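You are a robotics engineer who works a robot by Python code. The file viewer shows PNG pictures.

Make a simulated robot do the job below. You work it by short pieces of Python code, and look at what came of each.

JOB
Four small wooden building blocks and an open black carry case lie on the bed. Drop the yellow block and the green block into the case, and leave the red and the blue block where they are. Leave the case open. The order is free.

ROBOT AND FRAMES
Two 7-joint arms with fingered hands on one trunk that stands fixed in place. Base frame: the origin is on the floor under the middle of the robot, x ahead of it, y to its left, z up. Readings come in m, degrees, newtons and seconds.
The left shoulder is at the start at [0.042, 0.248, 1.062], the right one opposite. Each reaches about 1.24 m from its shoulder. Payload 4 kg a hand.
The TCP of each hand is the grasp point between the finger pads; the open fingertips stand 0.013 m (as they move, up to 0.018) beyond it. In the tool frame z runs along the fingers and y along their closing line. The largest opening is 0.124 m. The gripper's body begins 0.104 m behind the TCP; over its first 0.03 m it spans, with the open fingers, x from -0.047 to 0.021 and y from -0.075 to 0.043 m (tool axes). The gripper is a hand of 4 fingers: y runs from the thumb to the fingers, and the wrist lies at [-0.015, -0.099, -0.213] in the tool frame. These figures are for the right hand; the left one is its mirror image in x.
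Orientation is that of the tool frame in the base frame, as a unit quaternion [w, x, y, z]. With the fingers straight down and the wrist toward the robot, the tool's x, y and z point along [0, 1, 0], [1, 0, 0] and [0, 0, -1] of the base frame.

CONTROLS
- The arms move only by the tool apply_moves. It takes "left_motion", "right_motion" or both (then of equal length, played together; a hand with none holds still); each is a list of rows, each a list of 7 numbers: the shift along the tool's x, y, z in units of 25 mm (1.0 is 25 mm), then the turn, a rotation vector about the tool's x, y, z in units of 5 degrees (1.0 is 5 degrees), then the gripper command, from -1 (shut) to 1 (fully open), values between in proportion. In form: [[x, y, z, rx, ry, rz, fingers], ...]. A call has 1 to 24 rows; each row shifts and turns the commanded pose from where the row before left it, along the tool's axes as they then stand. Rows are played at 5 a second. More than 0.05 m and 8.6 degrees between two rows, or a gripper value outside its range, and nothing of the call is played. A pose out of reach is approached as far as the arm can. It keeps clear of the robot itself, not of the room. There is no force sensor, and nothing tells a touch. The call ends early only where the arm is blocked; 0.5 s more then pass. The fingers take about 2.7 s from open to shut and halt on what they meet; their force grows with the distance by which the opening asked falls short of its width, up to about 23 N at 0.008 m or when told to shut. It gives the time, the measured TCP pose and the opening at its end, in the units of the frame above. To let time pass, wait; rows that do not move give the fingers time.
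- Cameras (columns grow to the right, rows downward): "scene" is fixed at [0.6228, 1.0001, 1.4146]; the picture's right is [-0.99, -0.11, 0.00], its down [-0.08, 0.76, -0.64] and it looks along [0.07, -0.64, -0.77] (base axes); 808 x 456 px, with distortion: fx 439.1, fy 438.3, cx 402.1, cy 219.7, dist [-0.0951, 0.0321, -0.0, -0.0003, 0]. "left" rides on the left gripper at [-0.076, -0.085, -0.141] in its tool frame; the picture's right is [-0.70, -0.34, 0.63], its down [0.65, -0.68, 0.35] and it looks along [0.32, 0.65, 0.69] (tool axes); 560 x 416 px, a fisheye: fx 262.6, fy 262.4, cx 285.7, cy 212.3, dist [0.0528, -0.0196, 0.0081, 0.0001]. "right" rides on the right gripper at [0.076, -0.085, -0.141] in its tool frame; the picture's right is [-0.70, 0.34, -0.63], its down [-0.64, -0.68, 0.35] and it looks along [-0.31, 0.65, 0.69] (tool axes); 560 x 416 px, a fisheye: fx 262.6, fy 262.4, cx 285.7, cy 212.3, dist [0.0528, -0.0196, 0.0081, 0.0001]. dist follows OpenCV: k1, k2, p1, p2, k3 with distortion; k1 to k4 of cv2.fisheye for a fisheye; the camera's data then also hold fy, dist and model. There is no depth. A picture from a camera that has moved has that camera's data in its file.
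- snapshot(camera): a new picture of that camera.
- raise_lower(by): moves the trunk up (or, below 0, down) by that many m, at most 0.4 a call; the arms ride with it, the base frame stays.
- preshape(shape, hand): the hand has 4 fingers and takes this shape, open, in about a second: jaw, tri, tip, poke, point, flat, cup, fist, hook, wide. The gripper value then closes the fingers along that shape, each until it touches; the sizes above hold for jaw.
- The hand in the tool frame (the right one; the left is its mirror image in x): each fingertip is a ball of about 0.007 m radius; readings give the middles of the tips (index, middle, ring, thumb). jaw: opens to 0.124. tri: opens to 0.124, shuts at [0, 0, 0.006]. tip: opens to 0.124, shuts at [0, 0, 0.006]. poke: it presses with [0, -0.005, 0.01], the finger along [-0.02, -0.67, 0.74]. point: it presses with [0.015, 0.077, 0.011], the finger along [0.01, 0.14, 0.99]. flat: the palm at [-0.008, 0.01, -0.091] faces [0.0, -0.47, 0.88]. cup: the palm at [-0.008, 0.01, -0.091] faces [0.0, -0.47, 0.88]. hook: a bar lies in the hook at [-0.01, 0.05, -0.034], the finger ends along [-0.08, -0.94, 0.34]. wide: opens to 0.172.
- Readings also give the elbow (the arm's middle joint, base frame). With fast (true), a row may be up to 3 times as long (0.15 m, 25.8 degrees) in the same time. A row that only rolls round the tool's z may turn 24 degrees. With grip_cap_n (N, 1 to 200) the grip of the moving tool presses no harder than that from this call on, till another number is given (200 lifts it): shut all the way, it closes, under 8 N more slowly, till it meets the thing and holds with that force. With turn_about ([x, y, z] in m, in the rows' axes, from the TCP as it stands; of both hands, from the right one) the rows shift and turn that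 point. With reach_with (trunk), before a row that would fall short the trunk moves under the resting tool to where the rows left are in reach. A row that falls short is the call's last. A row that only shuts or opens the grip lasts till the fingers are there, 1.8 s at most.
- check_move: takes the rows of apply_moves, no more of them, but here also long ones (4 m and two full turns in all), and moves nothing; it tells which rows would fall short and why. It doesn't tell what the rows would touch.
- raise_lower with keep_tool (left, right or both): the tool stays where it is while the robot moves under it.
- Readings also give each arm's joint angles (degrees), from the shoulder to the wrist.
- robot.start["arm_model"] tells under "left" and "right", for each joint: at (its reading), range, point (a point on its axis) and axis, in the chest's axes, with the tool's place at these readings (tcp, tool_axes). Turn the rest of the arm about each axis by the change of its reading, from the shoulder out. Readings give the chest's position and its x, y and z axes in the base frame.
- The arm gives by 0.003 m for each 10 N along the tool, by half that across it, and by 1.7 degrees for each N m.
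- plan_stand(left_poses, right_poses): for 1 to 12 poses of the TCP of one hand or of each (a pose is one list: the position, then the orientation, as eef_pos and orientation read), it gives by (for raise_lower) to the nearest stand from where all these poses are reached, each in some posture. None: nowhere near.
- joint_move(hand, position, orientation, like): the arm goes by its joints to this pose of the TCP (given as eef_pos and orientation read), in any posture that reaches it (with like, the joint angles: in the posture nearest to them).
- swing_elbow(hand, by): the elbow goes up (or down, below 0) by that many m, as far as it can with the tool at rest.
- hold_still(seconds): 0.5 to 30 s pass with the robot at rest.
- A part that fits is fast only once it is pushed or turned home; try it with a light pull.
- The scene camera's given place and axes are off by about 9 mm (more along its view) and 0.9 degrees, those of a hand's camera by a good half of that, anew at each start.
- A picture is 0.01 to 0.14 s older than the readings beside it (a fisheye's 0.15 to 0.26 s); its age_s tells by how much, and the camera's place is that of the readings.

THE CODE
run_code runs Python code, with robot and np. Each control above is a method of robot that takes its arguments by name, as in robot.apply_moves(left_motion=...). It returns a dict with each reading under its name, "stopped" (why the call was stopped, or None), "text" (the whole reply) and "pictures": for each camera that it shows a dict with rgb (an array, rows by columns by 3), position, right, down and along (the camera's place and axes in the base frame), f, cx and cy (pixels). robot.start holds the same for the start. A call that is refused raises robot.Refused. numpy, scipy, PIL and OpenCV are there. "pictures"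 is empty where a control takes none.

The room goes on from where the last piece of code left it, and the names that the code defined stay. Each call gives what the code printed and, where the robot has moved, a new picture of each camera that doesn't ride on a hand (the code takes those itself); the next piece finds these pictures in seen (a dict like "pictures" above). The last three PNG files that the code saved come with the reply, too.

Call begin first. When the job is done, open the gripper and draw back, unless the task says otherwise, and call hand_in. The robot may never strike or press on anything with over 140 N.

Request:
begin()

```text
The code runs in /workdir/runs/start0.
time: 0.0
left_eef_pos: [0.5152, 0.604, 0.9007]
left_orientation: [0.0, 0.707, 0.708, -0.001]
left_width: 0.1235
left_shape: jaw
left_fingertips: [[-0.0078, 0.0693, 0.0051], [0.0084, 0.0686, 0.0052], [0.0257, 0.0706, 0.0002], [0.0006, -0.0687, 0.0014]]
left_joint angles: [7.6, 56.9, 34.7, 125.4, 64.4, -97.9, 13.5]
left_elbow: [0.0699, 0.6948, 0.7952]
right_eef_pos: [0.6318, 0.0062, 0.8557]
right_orientation: [0.0, 0.707, 0.707, -0.001]
right_width: 0.1238
right_shape: jaw
right_fingertips: [[0.0084, 0.069, 0.0051], [-0.0093, 0.0694, 0.0056], [-0.0257, 0.0695, 0.0003], [-0.0003, -0.0685, 0.0011]]
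right_joint angles: [67.8, 22.7, -55.3, 123.1, 33.9, -113.4, 67.4]
right_elbow: [0.4743, -0.4218, 0.8256]
trunk travel left (down, up): [-0.225, 0.253]
chest position: [0.0072, 0.0025, 1.0661]
chest axes: [[0.9876, -0.0005, -0.157], [0.0, 1.0, -0.0031], [0.157, 0.0031, 0.9876]]
at 0 s; pictures: scene
```

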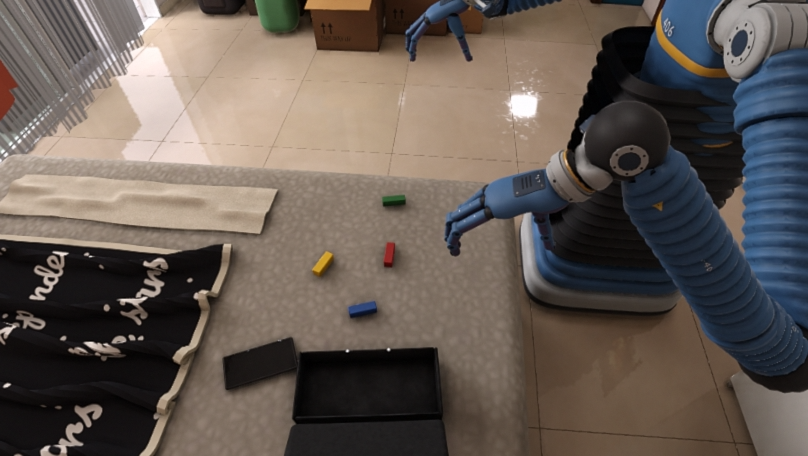

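```python
import numpy as np, cv2
from PIL import Image
print(robot.start.keys())
print({k:v for k,v in robot.start['pictures']['scene'].items() if k!='rgb'})
print(robot.start['arm_model'])
L=robot.snapshot(camera='left'); R=robot.snapshot(camera='right')
for n,r in (('left',L),('right',R)):
    p=r['pictures'][n]; print({k:v for k,v in p.items() if k!='rgb'})
    Image.fromarray(p['rgb']).resize((1120,832),Image.LANCZOS).save(n+'.png')
s=robot.start['pictures']['scene']['rgb']
Image.fromarray(s[150:456,180:560]).resize((1520,1224),Image.LANCZOS).save('sc.png')
```

```text
dict_keys(['stopped', 'text', 'time', 'left_eef_pos', 'left_orientation', 'left_width', 'left_shape', 'left_fingertips', 'left_joint angles', 'left_elbow', 'right_eef_pos', 'right_orientation', 'right_width', 'right_shape', 'right_fingertips', 'right_joint angles', 'right_elbow', 'trunk travel left (down, up)', 'chest position', 'chest axes', 'pictures', 'arm_model'])
{'position': array([0.6228, 1.0001, 1.4146]), 'right': array([-0.9944, -0.1057,  0.    ]), 'down': array([-0.081 ,  0.7626, -0.6418]), 'along': array([ 0.0678, -0.6382, -0.7668]), 'f': 439.1, 'cx': 402.1, 'cy': 219.7, 'fy': 438.3, 'dist': array([-0.0951,  0.0321, -0.    , -0.0003,  0.    ]), 'model': 'radial', 'age_s': 0.027}
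{'left': {'at': [7.62, 56.93, 34.71, 125.42, 64.36, -97.92, 13.49], 'range': [[-66.0, 170.0], [-23.0, 147.0], [-147.0, 147.0], [2.0, 144.0], [-164.0, 164.0], [-115.0, 115.0], [-172.0, 172.0]], 'point': [[0.0353, 0.1594, 0.002], [0.0353, 0.2447, 0.0023], [0.0469, 0.3757, -0.0817], [0.1012, 0.6927, -0.256], [0.2065, 0.6882, -0.1384], [0.3916, 0.6116, 0.1193], [0.4313, 0.6118, 0.0812]], 'axis': [[0.0005, -1.0, -0.0031], [0.9906, 0.0001, 0.1367], [-0.0742, -0.8397, 0.5379], [0.6585, -0.4463, -0.606], [-0.5673, 0.2347, -0.7893], [-0.1609, -0.9716, -0.1733], [-0.7218, -0.0039, 0.6921]], 'slides': [False, False, False, False, False, False, False], 'tcp': [0.5235, 0.5977, -0.0755], 'tool_axes': [[-0.0006, 1.0, 0.005], [0.9871, -0.0002, 0.1599], [0.1599, 0.0051, -0.9871]]}, 'right': {'at': [67.85, 22.7, -55.29, 123.05, 33.85, -113.38, 67.35], 'range': [[-66.0, 170.0], [-23.0, 147.0], [-147.0, 147.0], [2.0, 144.0], [-164.0, 164.0], [-115.0, 115.0], [-172.0, 172.0]], 'point': [[0.0355, -0.1661, 0.001], [0.0355, -0.2514, 0.0007], [0.1691, -0.3113, -0.0532], [0.4992, -0.4236, -0.1639], [0.529, -0.2905, -0.0843], [0.5152, -0.0149, 0.09], [0.5549, -0.0147, 0.0519]], 'axis': [[0.0005, -1.0, -0.0031], [-0.3734, 0.0027, -0.9277], [0.856, -0.3844, -0.3456], [0.1033, -0.5279, 0.843], [-0.0423, 0.8444, 0.534], [0.6394, -0.3878, 0.6639], [0.7215, 0.0041, -0.6924]], 'slides': [False, False, False, False, False, False, False], 'tcp': [0.647, 0.0012, -0.1046], 'tool_axes': [[-0.0009, 1.0, 0.005], [0.9872, 0.0001, 0.1595], [0.1595, 0.0051, -0.9872]]}}
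{'position': array([0.431 , 0.5278, 1.0424]), 'right': array([-0.338 , -0.6968, -0.6326]), 'down': array([-0.6819,  0.6446, -0.3456]), 'along': array([ 0.6485,  0.3146, -0.6932]), 'f': 262.6, 'cx': 285.7, 'cy': 212.3, 'fy': 262.4, 'dist': array([ 0.0528, -0.0196,  0.0081,  0.0001]), 'model': 'fisheye', 'age_s': 0.22}
{'position': array([0.5471, 0.0823, 0.9977]), 'right': array([ 0.3375, -0.6951,  0.6348]), 'down': array([-0.6828, -0.6449, -0.3432]), 'along': array([ 0.6479, -0.3176, -0.6923]), 'f': 262.6, 'cx': 285.7, 'cy': 212.3, 'fy': 262.4, 'dist': array([ 0.0528, -0.0196,  0.0081,  0.0001]), 'model': 'fisheye', 'age_s': 0.202}
at 0 s; pictures: left.png, right.png, sc.png
```

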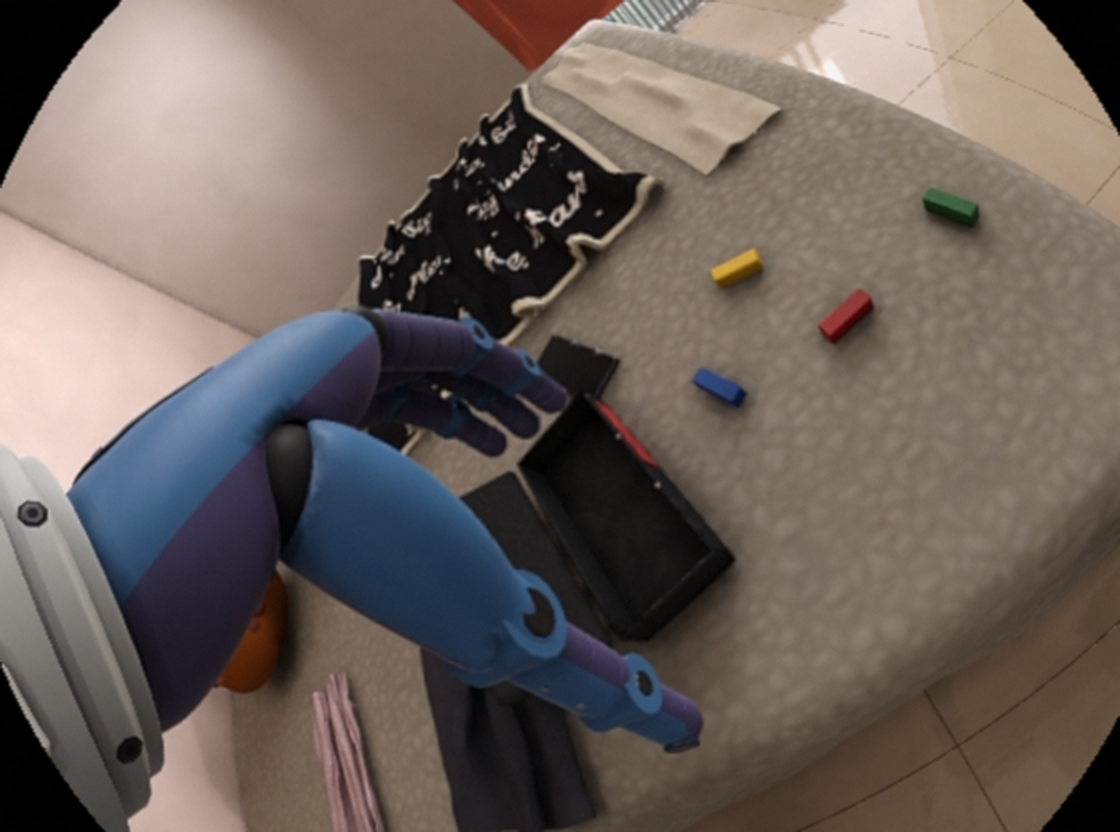

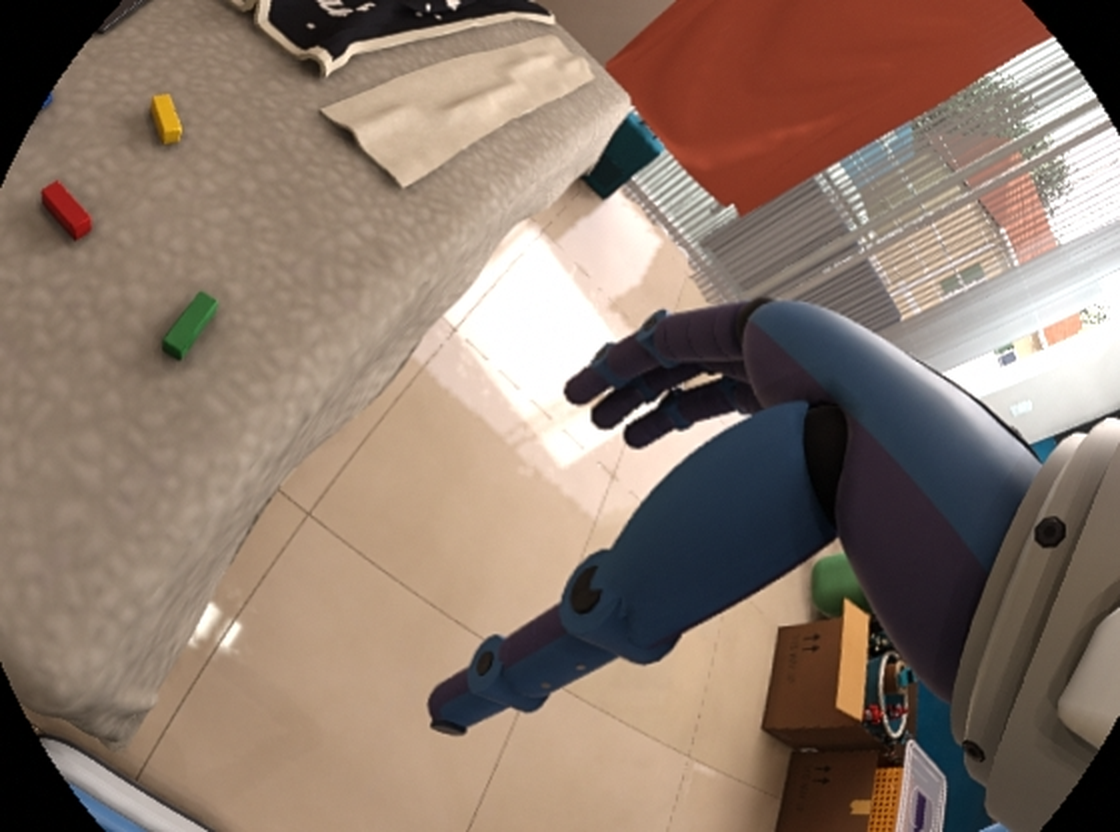

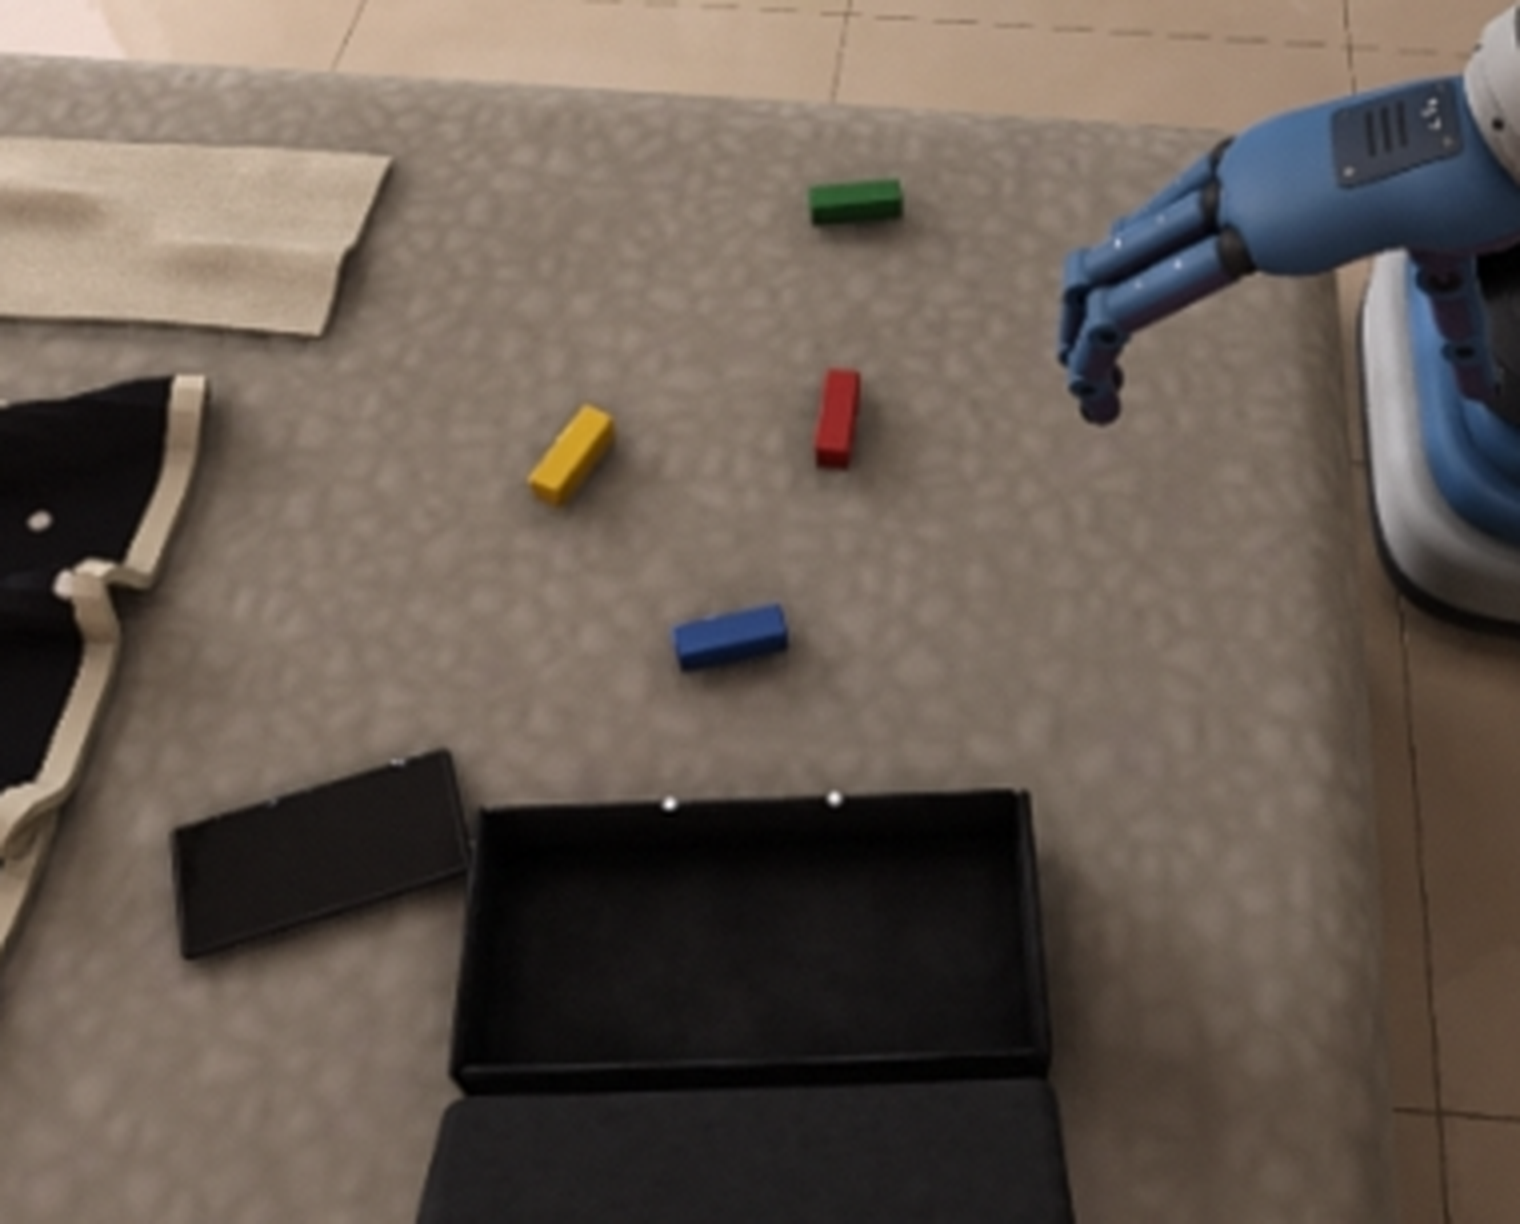

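```python
from scipy.spatial.transform import Rotation as Rot
def ray(p,u,v):
    K=np.array([[p['f'],0,p['cx']],[0,p['fy'],p['cy']],[0,0,1.]])
    pt=np.array([[[u,v]]],float)
    if p['model']=='fisheye': n=cv2.fisheye.undistortPoints(pt,K,np.array(p['dist'],float))[0,0]
    else: n=cv2.undistortPoints(pt,K,np.array(p['dist'],float))[0,0]
    d=n[0]*p['right']+n[1]*p['down']+p['along']
    return np.array(p['position']),d/np.linalg.norm(d)
def proj(p,X):
    X=np.atleast_2d(X)-p['position']
    c=np.stack([X@p['right'],X@p['down'],X@p['along']],1)
    K=np.array([[p['f'],0,p['cx']],[0,p['fy'],p['cy']],[0,0,1.]])
    if p['model']=='fisheye': o=cv2.fisheye.projectPoints(c[None].astype(float),np.zeros(3),np.zeros(3),K,np.array(p['dist'],float))[0]
    else: o=cv2.projectPoints(c.astype(float),np.zeros(3),np.zeros(3),K,np.array(p['dist'],float))[0]
    return o.reshape(-1,2)
def tri(rs):
    A=np.zeros((3,3));b=np.zeros(3)
    for o,d in rs:
        M=np.eye(3)-np.outer(d,d);A+=M;b+=M@o
    X=np.linalg.solve(A,b)
    return X,[float(np.linalg.norm(np.cross(X-o,d))) for o,d in rs]
def onz(p,u,v,z):
    o,d=ray(p,u,v);return o+d*(z-o[2])/d[2]
S0=robot.start['pictures']['scene'];L0=L['pictures']['left'];R0=R['pictures']['right']
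def cmask(rgb,c):
    h=cv2.cvtColor(rgb,cv2.COLOR_RGB2HSV).astype(int);H,Sa,V=h[...,0],h[...,1],h[...,2]
    if c=='y': m=(H>15)&(H<35)&(Sa>150)&(V>70)
    if c=='g': m=(H>45)&(H<85)&(Sa>90)&(V>25)
    if c=='r': m=((H>170)|(H<5))&(Sa>150)&(V>40)
    if c=='b': m=(H>105)&(H<125)&(Sa>140)&(V>30)
    return m.astype(np.uint8)
def blob(p,c,near,rad=25):
    m=cmask(p['rgb'],c)
    n,lab,st,ce=cv2.connectedComponentsWithStats(m)
    best=None
    for i in range(1,n):
        if st[i,4]>15 and np.linalg.norm(ce[i]-near)<rad and (best is None or st[i,4]>st[best,4]): best=i
    return (ce[best],lab==best) if best is not None else (None,None)
guess={'y':[(323,263),(368,134),(83,59)],'g':[(394,200),(475,103),(95,163)],'r':[(389,254),(423,158),(33,105)],'b':[(362,309),(360,193),None]}
P0={}
for c,gs in guess.items():
    rs=[]
    for p,g in zip((S0,L0,R0),gs):
        if g is None: continue
        ce,m=blob(p,c,np.array(g)); rs.append(ray(p,*ce)); print(c,ce,m.sum())
    P0[c]=tri(rs)[0]; print(c,tri(rs))
    for i in range(len(rs)):
        for j in range(i): print('   ',i,j,tri([rs[i],rs[j]]))
def sc(u,v): return (180+(u+.5)/4-.5,150+(v+.5)/4-.5)
for a,b in (((482,810),(587,394)),((1027,792),(734,558)),((1048,1060),(640,638)),((455,1075),(520,466))):
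    print(tri([ray(S0,*sc(*a)),ray(L0,b[0]/2,b[1]/2)]))
```

```text
y [322.72727273 263.9280303 ] 264
y [368.25862069 134.19827586] 232
y [82.31985294 59.20220588] 272
y (array([0.8684628 , 0.45443482, 0.57576688]), [0.0036244454093397275, 0.004155650128957436, 0.0030020936684545863])
    1 0 (array([0.8625017 , 0.45933633, 0.58508261]), [0.0004883786200739816, 0.0004883786200740331])
    2 0 (array([0.86736014, 0.45185734, 0.5746825 ]), [0.002209785174028124, 0.002209785174028168])
    2 1 (array([0.87490725, 0.45673971, 0.57048826]), [0.0013837812679113118, 0.0013837812679113356])
g [393.57309942 199.93567251] 171
g [476.0861244  104.16267943] 209
g [ 94.47183099 162.27699531] 426
g (array([0.7283369 , 0.24175673, 0.57597781]), [0.003812868097687495, 0.004365198241465973, 0.00278816946008776])
    1 0 (array([0.72358481, 0.24964074, 0.58520644]), [0.0026355518192589886, 0.0026355518192589366])
    2 0 (array([0.7274969 , 0.23948421, 0.57873183]), [0.001949515235091734, 0.0019495152350918897])
    2 1 (array([0.73279288, 0.242584  , 0.5690607 ]), [0.0009164611101986056, 0.0009164611101986626])
r [389.15533981 254.5776699 ] 206
r [422.92356688 158.39490446] 314
r [ 32.9125964  104.96143959] 389
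r (array([0.71994823, 0.41285191, 0.57489388]), [0.004605000851481212, 0.004538866567876951, 0.0036012488673583497])
    1 0 (array([0.71420346, 0.41969544, 0.58739362]), [0.0004878096050132914, 0.0004878096050131279])
    2 0 (array([0.71882672, 0.40956457, 0.57523567]), [0.0030341463599287363, 0.003034146359928319])
    2 1 (array([0.72544473, 0.41542774, 0.56790494]), [0.00037355626599503344, 0.0003735562659949407])
b [362.27433628 309.09292035] 226
b [360.01136364 193.59090909] 176
b (array([0.75407975, 0.56316785, 0.58390644]), [0.00020864442740440586, 0.00020864442740418473])
    1 0 (array([0.75407975, 0.56316785, 0.58390644]), [0.00020864442740418473, 0.00020864442740440586])
(array([0.85182425, 0.68568219, 0.61458448]), [0.0012891191010599697, 0.0012891191010599647])
(array([0.5917581 , 0.64254653, 0.60210848]), [0.0021466918669704976, 0.002146691866970477])
(array([0.57776972, 0.76580832, 0.59722088]), [0.0016794278761858132, 0.0016794278761857848])
(array([0.834351  , 0.80744139, 0.61865612]), [0.0005907917087482989, 0.0005907917087481747])
at 0 s; pictures: none, as the robot has not moved
```

```python
state={'r':robot.start}
def q2R(q): return Rot.from_quat([q[1],q[2],q[3],q[0]]).as_matrix()
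def R2q(R):
    q=Rot.from_matrix(R).as_quat(); return [float(q[3]),float(q[0]),float(q[1]),float(q[2])]
RD=np.array([[0,1,0],[1,0,0],[0,0,-1.]]).T
def Ryaw(a): return Rot.from_euler('z',a,degrees=True).as_matrix()@RD
def pose(h='left'):
    r=state['r']; return np.array(r[h+'_eef_pos']),q2R(r[h+'_orientation'])
def rows_to(p0,R0_,p1,R1,g,step=0.03,astep=6):
    rv=Rot.from_matrix(R0_.T@R1).as_rotvec()
    n=int(max(1,np.ceil(np.linalg.norm(p1-p0)/step),np.ceil(np.degrees(np.linalg.norm(rv))/astep)))
    rows=[];Rc=R0_.copy()
    for i in range(n):
        d=Rc.T@((p1-p0)/n)
        rows.append([*map(float,d/0.025),*map(float,np.degrees(rv)/n/5),float(g)])
        Rc=Rc@Rot.from_rotvec(rv/n).as_matrix()
    return rows
def show(r,h='left'):
    print('t',r['time'],'pos',r[h+'_eef_pos'],'q',r[h+'_orientation'],'w',r[h+'_width'],'stopped',r['stopped'],'joints',r[h+'_joint angles'],'elbow',r[h+'_elbow'])
def go(p1,R1,g,h='left',step=0.03,astep=6,**kw):
    p0,R0_=pose(h)
    rows=rows_to(p0,R0_,np.array(p1,float),R1,g,step,astep)
    for i in range(0,len(rows),24):
        r=robot.apply_moves(**{h+'_motion':rows[i:i+24]},**kw); state['r']=r
        if r['stopped']: break
    show(r,h); return r
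def chk(p1,R1,g=1,h='left'):
    p0,R0_=pose(h)
    r=robot.check_move(**{h+'_motion':rows_to(p0,R0_,np.array(p1,float),R1,g,0.05,8)[:24]}); print(r['text'])
views=[]
def snap(cam='left',name=None):
    r=robot.snapshot(camera=cam); p=r['pictures'][cam]
    if cam!='scene':
        p['tcp']=pose(cam); 
        if cam=='left': views.append(p)
    if name: Image.fromarray(p['rgb']).resize((p['rgb'].shape[1]*2,p['rgb'].shape[0]*2),Image.LANCZOS).save(name)
    return p
L0['tcp']=pose('left'); views.append(L0)
for c,(a,b) in {'y':((545,490),(598,412)),'g':((810,195),(900,188)),'r':((833,450),(843,372)),'b':((676,640),(783,614))}.items():
    A=onz(S0,*sc(*a),0.582);B=onz(S0,*sc(*b),0.582);print(c,A,B,np.linalg.norm(A-B),np.degrees(np.arctan2(*(A-B)[1::-1])))
poses=[[*P,*R2q(Ryaw(a))] for P,a in (((0.87,0.455,0.575),-35),((0.73,0.24,0.575),-78),((0.72,0.72,0.64),-35),((0.72,0.72,0.64),0))]
print(robot.plan_stand(left_poses=poses)['text'])
chk((0.87,0.455,0.575),Ryaw(-35))
chk((0.73,0.24,0.575),Ryaw(-78))
chk((0.72,0.72,0.64),Ryaw(-35))
```

```text
y [0.87365411 0.48148061 0.582     ] [0.85511971 0.42493226 0.582     ] 0.059508323014377675 71.85282101133994
g [0.75522955 0.24113581 0.582     ] [0.69815966 0.22887718 0.582     ] 0.05837162111663143 12.122941615931468
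r [0.71539685 0.43676705 0.582     ] [0.7165501  0.38065104 0.582     ] 0.05612786267082619 91.17733112963055
b [0.78282509 0.56678165 0.582     ] [0.72863957 0.54510142 0.582     ] 0.05836183066855895 21.80689566101002
by: -0.1
every row is in reach
left fingertips at the last pose, as now bent (base frame): [[0.921, 0.407, 0.573], [0.931, 0.421, 0.573], [0.942, 0.434, 0.578], [0.813, 0.493, 0.577]]
every row is in reach
left fingertips at the last pose, as now bent (base frame): [[0.735, 0.169, 0.572], [0.752, 0.173, 0.572], [0.769, 0.175, 0.577], [0.715, 0.306, 0.577]]
every row is in reach
left fingertips at the last pose, as now bent (base frame): [[0.772, 0.672, 0.638], [0.781, 0.686, 0.638], [0.792, 0.699, 0.643], [0.663, 0.758, 0.642]]
at 0 s; pictures: scene
```

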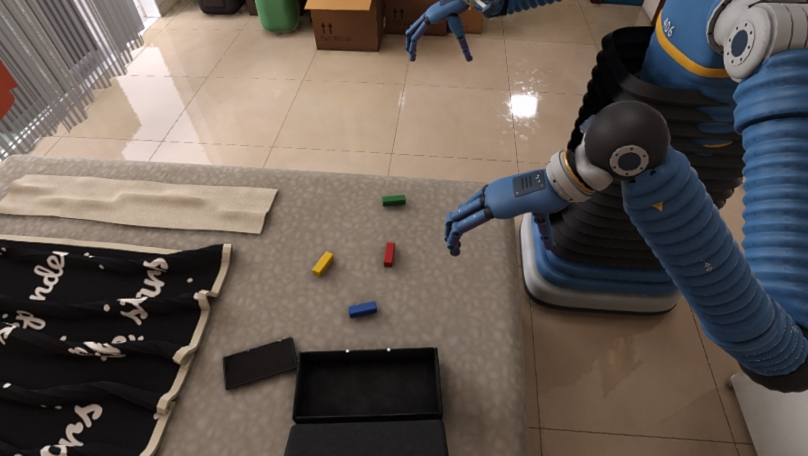

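```python
go((0.68,0.68,0.80),Ryaw(-18),1); snap('left','v1.png')
go((0.80,0.56,0.75),Ryaw(-18),1); snap('left','v2.png')
go((0.85,0.46,0.70),Ryaw(-18),1); snap('left','v3.png')
```

```text
t 2.7 pos [0.6784, 0.6815, 0.8037] q [0.001, 0.81, 0.586, -0.001] w 0.1235 stopped None joints [25.2, 58.6, 9.6, 96.3, 69.8, -82.0, -15.9] elbow [0.1495, 0.6941, 0.8171]
t 4.6 pos [0.7991, 0.5566, 0.7504] q [0.001, 0.81, 0.586, -0.001] w 0.1235 stopped None joints [41.4, 47.3, -9.0, 90.5, 57.4, -79.5, -10.0] elbow [0.2679, 0.6258, 0.7772]
t 6.0 pos [0.8537, 0.4626, 0.6987] q [-0.004, 0.807, 0.59, 0.0] w 0.1235 stopped None joints [45.2, 39.3, -16.2, 87.3, 48.9, -76.5, -5.9] elbow [0.3113, 0.569, 0.7532]
at 6 s; pictures: scene, v1.png, v2.png, v3.png
```

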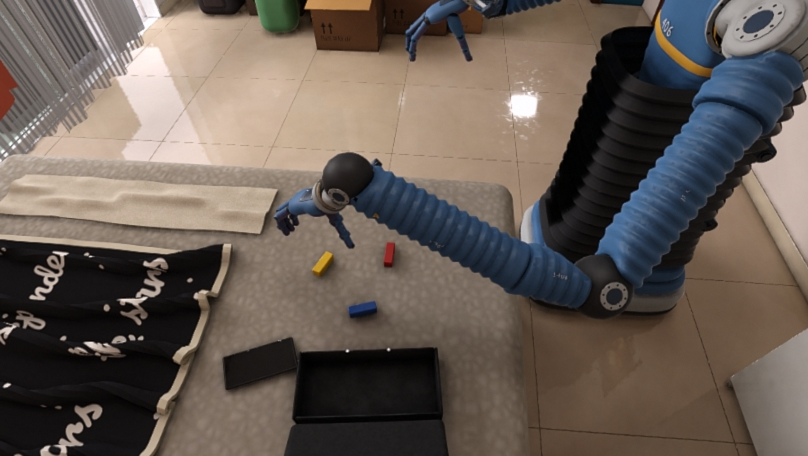

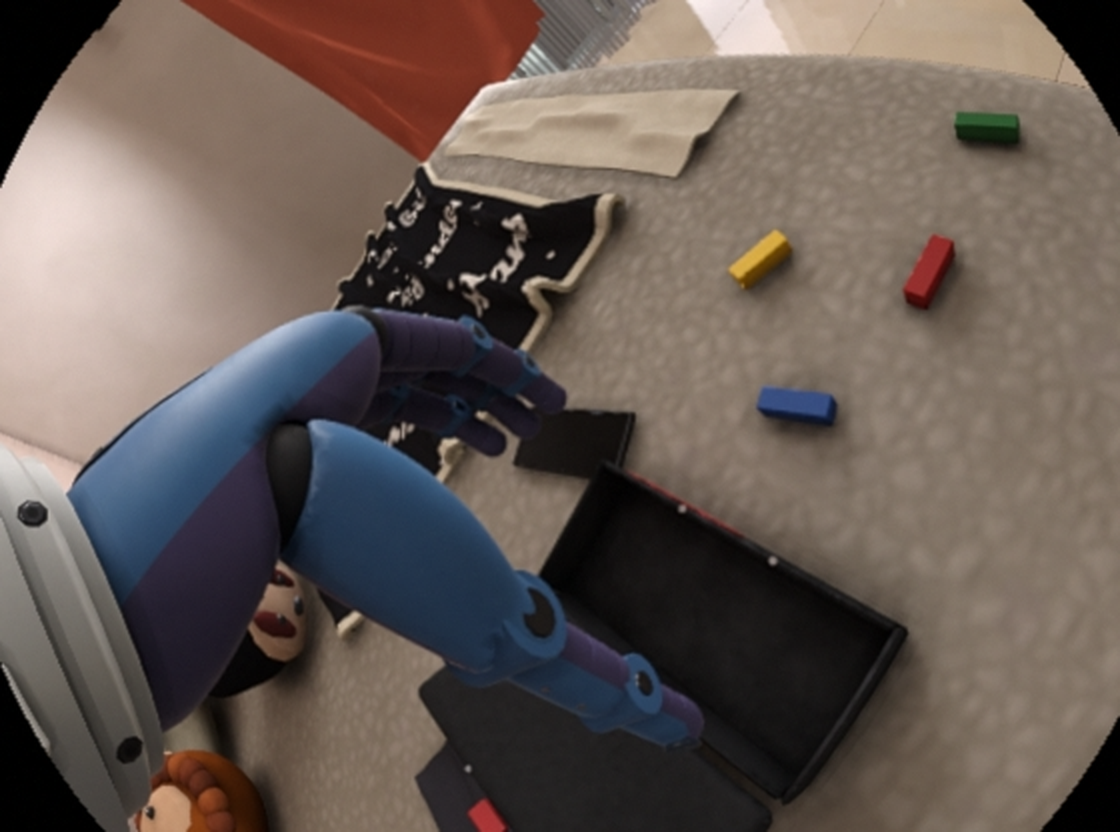

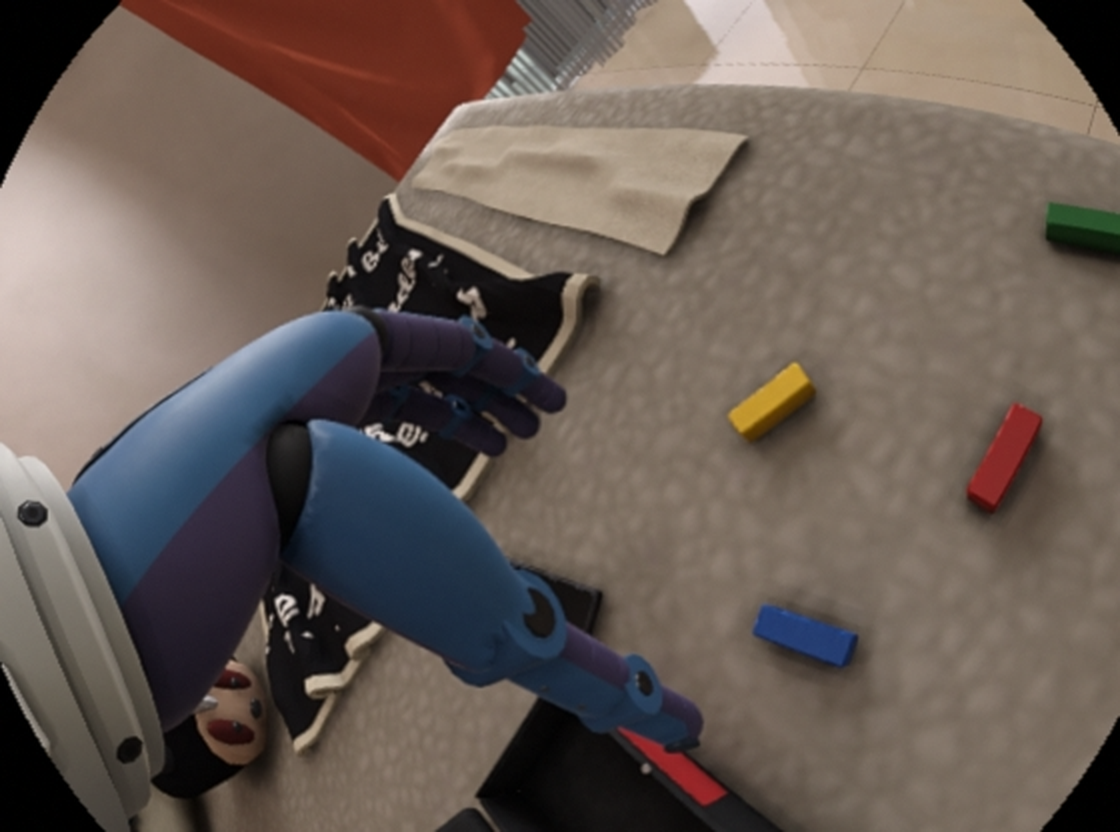

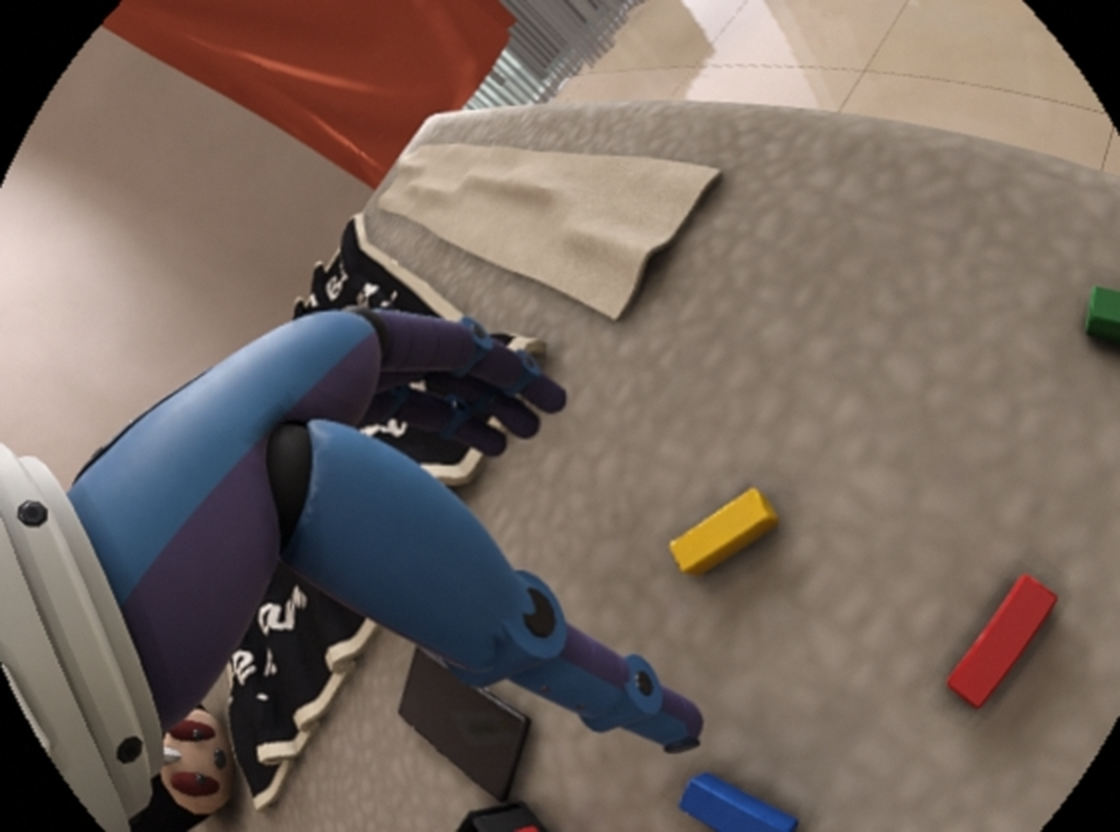

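```python
go((0.84,0.38,0.72),Ryaw(-50),1); robot.hold_still(seconds=0.5); snap('left','v1.png')
go((0.73,0.25,0.70),Ryaw(-78),1); robot.hold_still(seconds=0.5); snap('left','v2.png')
go((0.75,0.45,0.76),Ryaw(-78),1); robot.hold_still(seconds=0.5); snap('left','v3.png')
```

```text
t 7.7 pos [0.8409, 0.3794, 0.7194] q [-0.001, 0.939, 0.343, 0.002] w 0.1235 stopped None joints [49.6, 37.3, -20.3, 86.3, 66.1, -82.8, -31.9] elbow [0.3428, 0.5517, 0.7645]
t 9.9 pos [0.7272, 0.2477, 0.6982] q [0.0, 0.994, 0.106, 0.001] w 0.1235 stopped None joints [43.9, 35.4, -24.3, 100.4, 75.1, -89.7, -42.7] elbow [0.318, 0.5378, 0.7303]
t 12.5 pos [0.7519, 0.4516, 0.7591] q [0.003, 0.995, 0.102, 0.0] w 0.1235 stopped None joints [47.5, 45.7, -16.6, 88.8, 86.1, -96.9, -56.8] elbow [0.3031, 0.6137, 0.7931]
at 13 s; pictures: scene, v1.png, v2.png, v3.png
```

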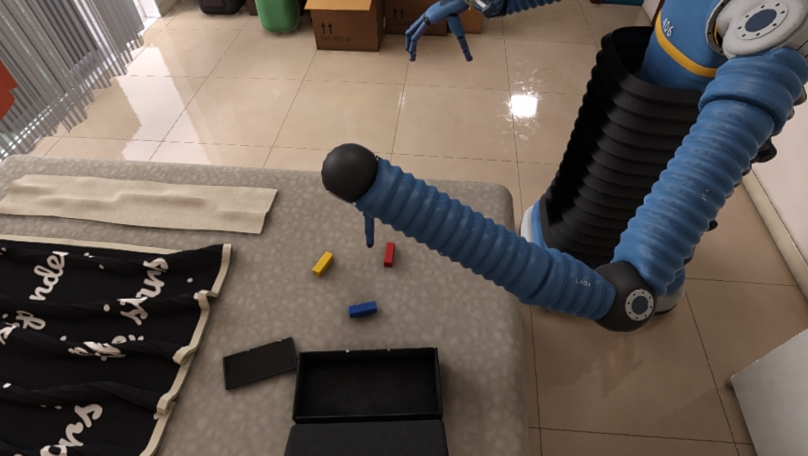

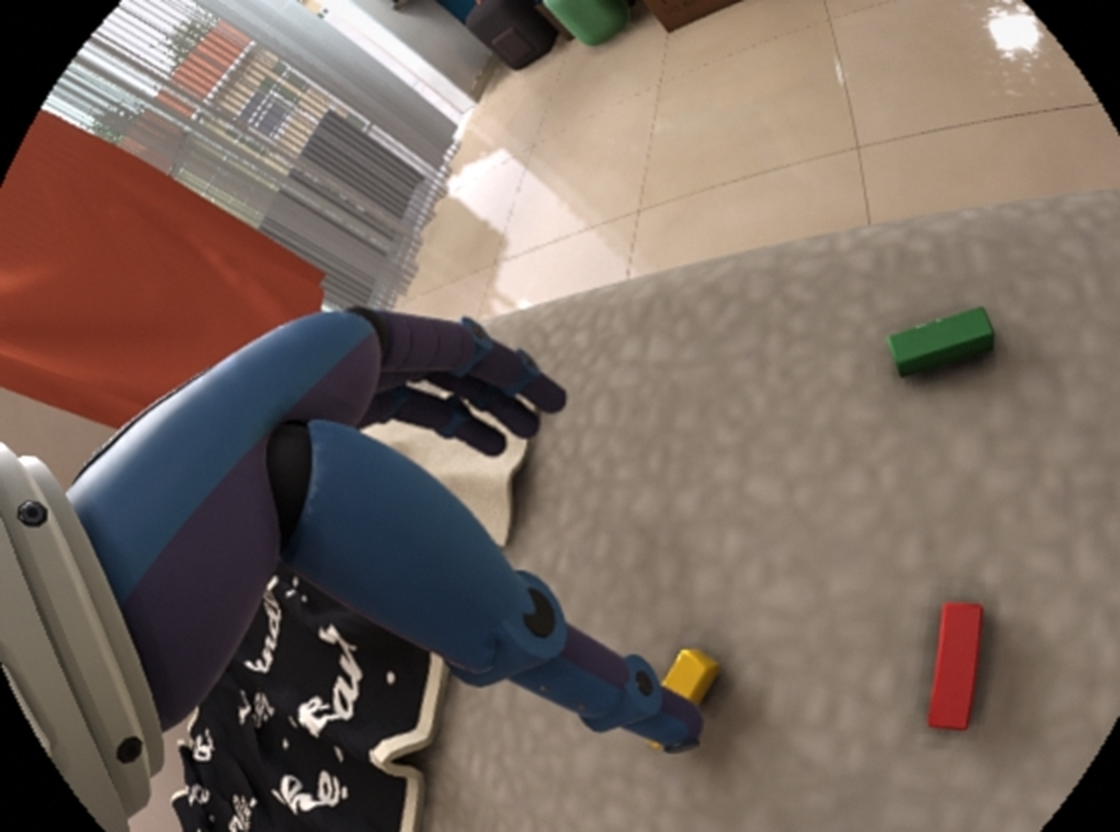

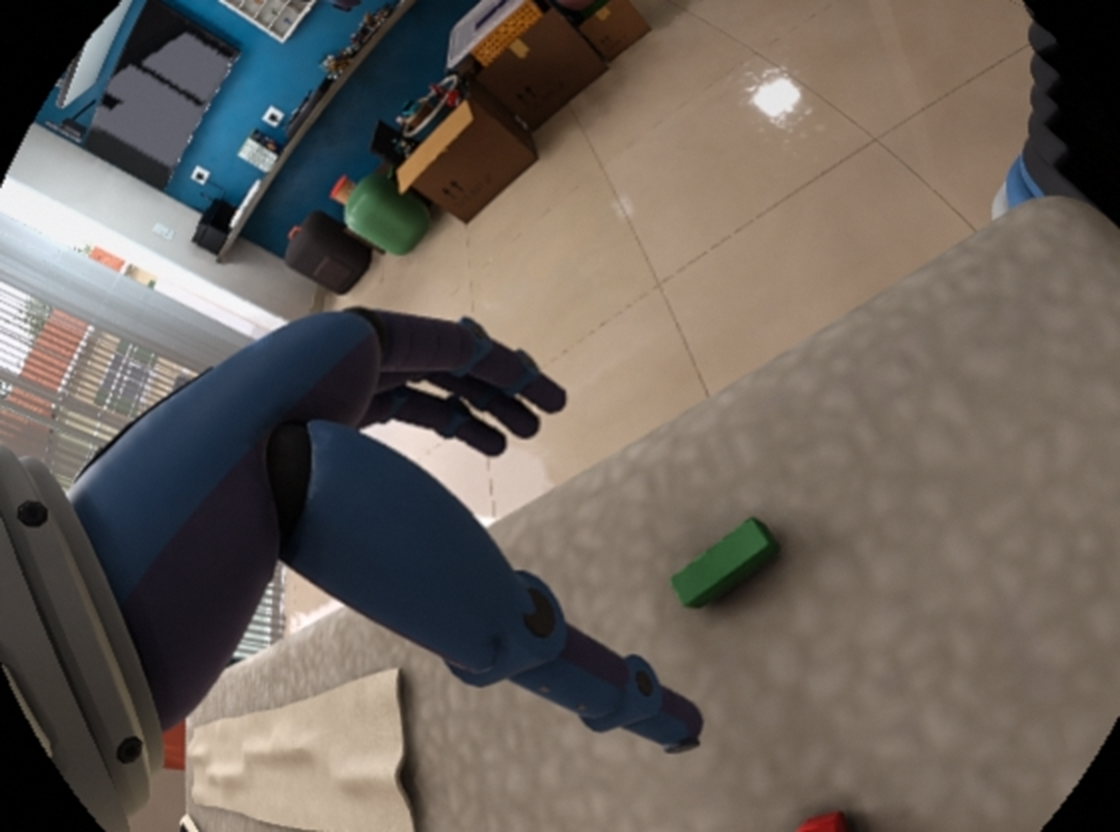

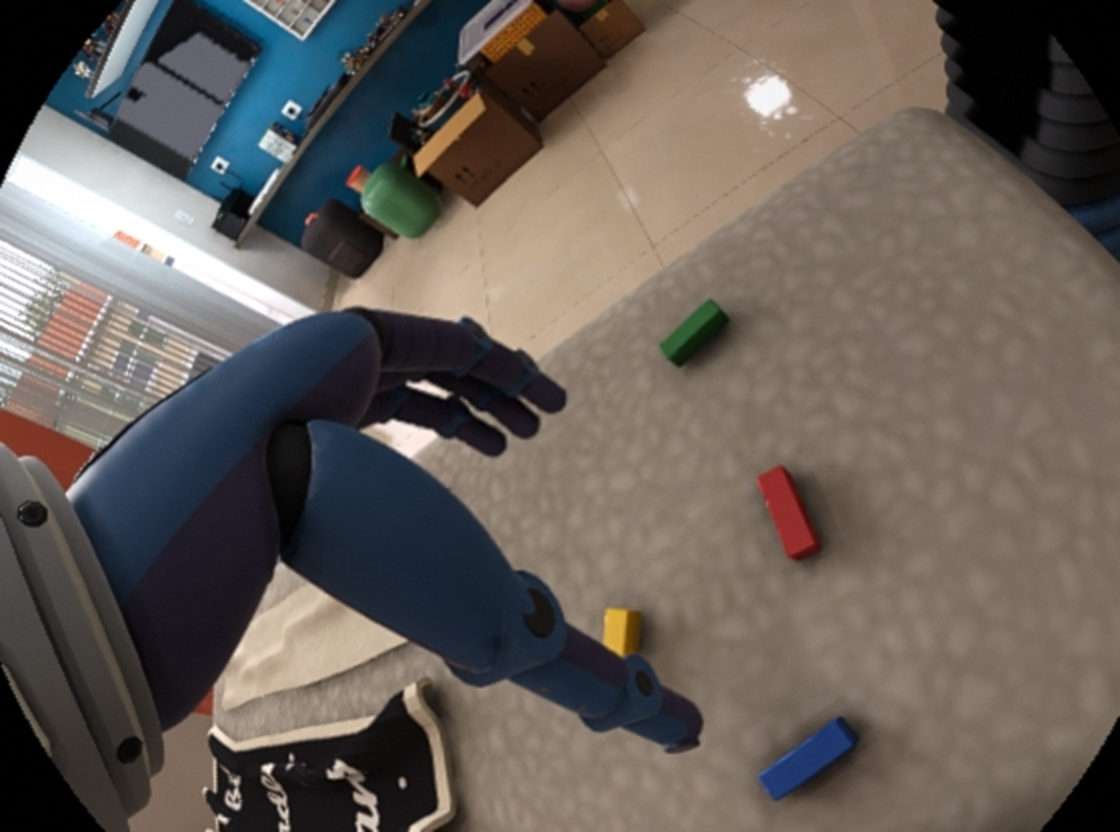

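```python
from scipy.optimize import least_squares
valid={0:'ygrb',1:'ygrb',2:'yrb',3:'yr',4:'gr',5:'g',6:'grb'}
ang=np.linspace(0,2*np.pi,24,endpoint=False);D=np.stack([np.cos(ang),np.sin(ang)],1)
def outline(p,c,X):
    uv=proj(p,X)[0]
    big=cv2.resize(p['rgb'],None,fx=4,fy=4,interpolation=cv2.INTER_CUBIC)
    m=cmask(big,c)
    n,lab,st,ce=cv2.connectedComponentsWithStats(m)
    cand=[i for i in range(1,n) if st[i,4]>500 and np.linalg.norm(ce[i]/4-uv)<30]
    i=max(cand,key=lambda i:st[i,4])
    ys,xs=np.nonzero(lab==i); pts=(np.stack([xs,ys],1)+.5)/4-.5
    return (pts@D.T).max(0)
obs=[]
for i,cs in valid.items():
    for c in cs: obs.append((views[i],'L',c,outline(views[i],c,P0[c])))
for c in 'ygrb': obs.append((S0,'S',c,outline(S0,c,P0[c])))
for c in 'ygr': obs.append((R0,'R',c,outline(R0,c,P0[c])))
def corr(p,e):
    A=np.stack([p['right'],p['down'],p['along']],1)
    B=A@Rot.from_rotvec(e[3:]).as_matrix()
    q=dict(p);q['position']=p['position']+A@e[:3];q['right'],q['down'],q['along']=B.T;return q
sg=np.array([[a,b,c] for a in(-1,1) for b in(-1,1) for c in(-1,1)])*.5
def corners(b,dim): return (sg*dim)@Rot.from_euler('z',b[3]).as_matrix().T+b[:3]
def unpack(x): return {k:x[6*i:6*i+6] for i,k in enumerate('LSR')},{c:x[18+4*i:22+4*i] for i,c in enumerate('ygrb')},x[34:37],x[37]
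def res(x):
    E,B,dim,off=unpack(x);out=[]
    for p,k,c,s in obs:
        uv=proj(corr(p,E[k]),corners(B[c],dim)); out.append(((uv@D.T).max(0)+off-s)/1.5)
    out+= [E['L']/np.r_[[.003]*3,[.006]*3],E['R']/np.r_[[.003]*3,[.006]*3],E['S']/np.r_[[.007]*3,[.01]*3]]
    return np.concatenate(out)
x0=np.r_[np.zeros(18),np.concatenate([[*P0[c],np.radians(a)] for c,a in zip('ygrb',(72,12,91,22))]),.058,.018,.018,0]
f=least_squares(res,x0,loss='soft_l1',x_scale=np.r_[np.full(37,.01),1])
E,B,dim,off=unpack(f.x);np.set_printoptions(precision=4,suppress=True)
print(E,dim,off,np.std(f.fun)*1.5)
for c in B: print(c,B[c][:3],np.degrees(B[c][3]))
print(np.sqrt(np.diag(np.linalg.inv(f.jac.T@f.jac))))
for j,(p,k,c,s) in enumerate(obs): print(k,c,np.round(np.abs(f.fun[24*j:24*j+24]).mean()*1.5,2),end='; ')
```

```text
{'L': array([-0.0003,  0.0016,  0.0012,  0.0016,  0.0111, -0.0009]), 'S': array([-0.0023,  0.0004, -0.0134, -0.0039, -0.004 ,  0.0102]), 'R': array([ 0.0005,  0.002 ,  0.0002, -0.0114,  0.0053,  0.0008])} [0.0589 0.0191 0.0143] -0.6634512026831525 1.0121901970656835
y [0.8776 0.4504 0.5631] 68.38067365765406
g [0.7328 0.2363 0.5674] 12.431836169192685
r [0.7243 0.4097 0.5652] 89.56017464199037
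b [0.7654 0.5612 0.5644] 19.47956932335523
[0.0021 0.0014 0.0022 0.0023 0.0028 0.0026 0.006  0.0058 0.0062 0.0054
 0.0055 0.0061 0.0025 0.0028 0.0026 0.0071 0.0051 0.0041 0.001  0.0008
 0.0034 0.0173 0.0008 0.0008 0.0033 0.0139 0.0006 0.0006 0.0031 0.0106
 0.0008 0.0006 0.0035 0.0153 0.0007 0.0007 0.0014 0.2704]
L y 0.51; L g 0.62; L r 0.53; L b 0.89; L y 0.42; L g 0.91; L r 0.68; L b 0.93; L y 0.91; L r 1.12; L b 0.89; L y 1.15; L r 2.19; L g 0.57; L r 1.31; L g 0.56; L g 0.56; L r 0.39; L b 0.51; S y 0.52; S g 0.47; S r 0.23; S b 0.85; R y 0.87; R g 0.34; R r 0.54;
at 13 s; pictures: none, as the robot has not moved
```

```python
edges=[(i,j) for i in range(8) for j in range(i) if np.abs(sg[i]-sg[j]).sum()==1]
def tile(p,c,k='L',b=None,W=40,sc_=4):
    uv=proj(corr(p,E[k]),corners(B[c] if b is None else b,dim)); ce=uv.mean(0)
    M=np.array([[sc_,0,(W-ce[0])*sc_],[0,sc_,(W-ce[1])*sc_]],float)
    im=cv2.warpAffine(p['rgb'],M,(2*W*sc_,2*W*sc_),flags=cv2.INTER_CUBIC)
    for a in uv: cv2.circle(im,tuple(((a-ce+W)*sc_).astype(int)),2,(255,255,255),-1)
    return im
T=[tile(p,c) for p,k,c,s in obs if k=='L']
while len(T)%5: T.append(T[0]*0)
Image.fromarray(np.vstack([np.hstack(T[i:i+5]) for i in range(0,len(T),5)])).save('ov.png')
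def ortho(p,cx,cy,z,half=0.04,n=80):
    g=np.linspace(-half,half,n);X,Y=np.meshgrid(cx+g,cy+g)
    uv=proj(p,np.stack([X.ravel(),Y.ravel(),np.full(n*n,z)],1)).reshape(n,n,2).astype(np.float32)
    gr=cv2.cvtColor(p['rgb'],cv2.COLOR_RGB2GRAY).astype(np.float32)
    o=cv2.remap(gr,uv[...,0],uv[...,1],cv2.INTER_CUBIC)
    return cv2.GaussianBlur(o,(0,0),1.5)-cv2.GaussianBlur(o,(0,0),7)
def bedz(i,j,cx,cy):
    best=[]
    for z in np.arange(0.535,0.585,0.001):
        a=ortho(corr(views[i],E['L']),cx,cy,z);b=ortho(corr(views[j],E['L']),cx,cy,z)
        best.append((np.corrcoef(a.ravel(),b.ravel())[0,1],z))
    return np.round(max(best),3)
for cx,cy,prs in ((0.80,0.33,[(4,6),(3,6),(2,4),(0,4),(3,4),(1,4)]),(0.66,0.30,[(5,6),(0,5),(4,5),(4,6)]),(0.80,0.46,[(0,3),(1,3),(2,3),(3,6),(3,4)]),(0.88,0.36,[(0,3),(1,3),(2,4),(3,4),(3,6)])):
    print(cx,cy,[(pr,bedz(*pr,cx,cy)) for pr in prs])
```

```text
0.8 0.33 [((4, 6), array([0.933, 0.556])), ((3, 6), array([0.976, 0.546])), ((2, 4), array([0.941, 0.553])), ((0, 4), array([0.948, 0.553])), ((3, 4), array([0.802, 0.576])), ((1, 4), array([0.911, 0.558]))]
0.66 0.3 [((5, 6), array([0.973, 0.557])), ((0, 5), array([0.968, 0.555])), ((4, 5), array([0.099, 0.544])), ((4, 6), array([0.074, 0.552]))]
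0.8 0.46 [((0, 3), array([0.748, 0.552])), ((1, 3), array([0.933, 0.552])), ((2, 3), array([0.953, 0.538])), ((3, 6), array([0.95 , 0.546])), ((3, 4), array([0.763, 0.577]))]
0.88 0.36 [((0, 3), array([0.831, 0.551])), ((1, 3), array([0.952, 0.553])), ((2, 4), array([0.968, 0.554])), ((3, 4), array([0.933, 0.584])), ((3, 6), array([0.98 , 0.545]))]
at 13 s; pictures: ov.png
```

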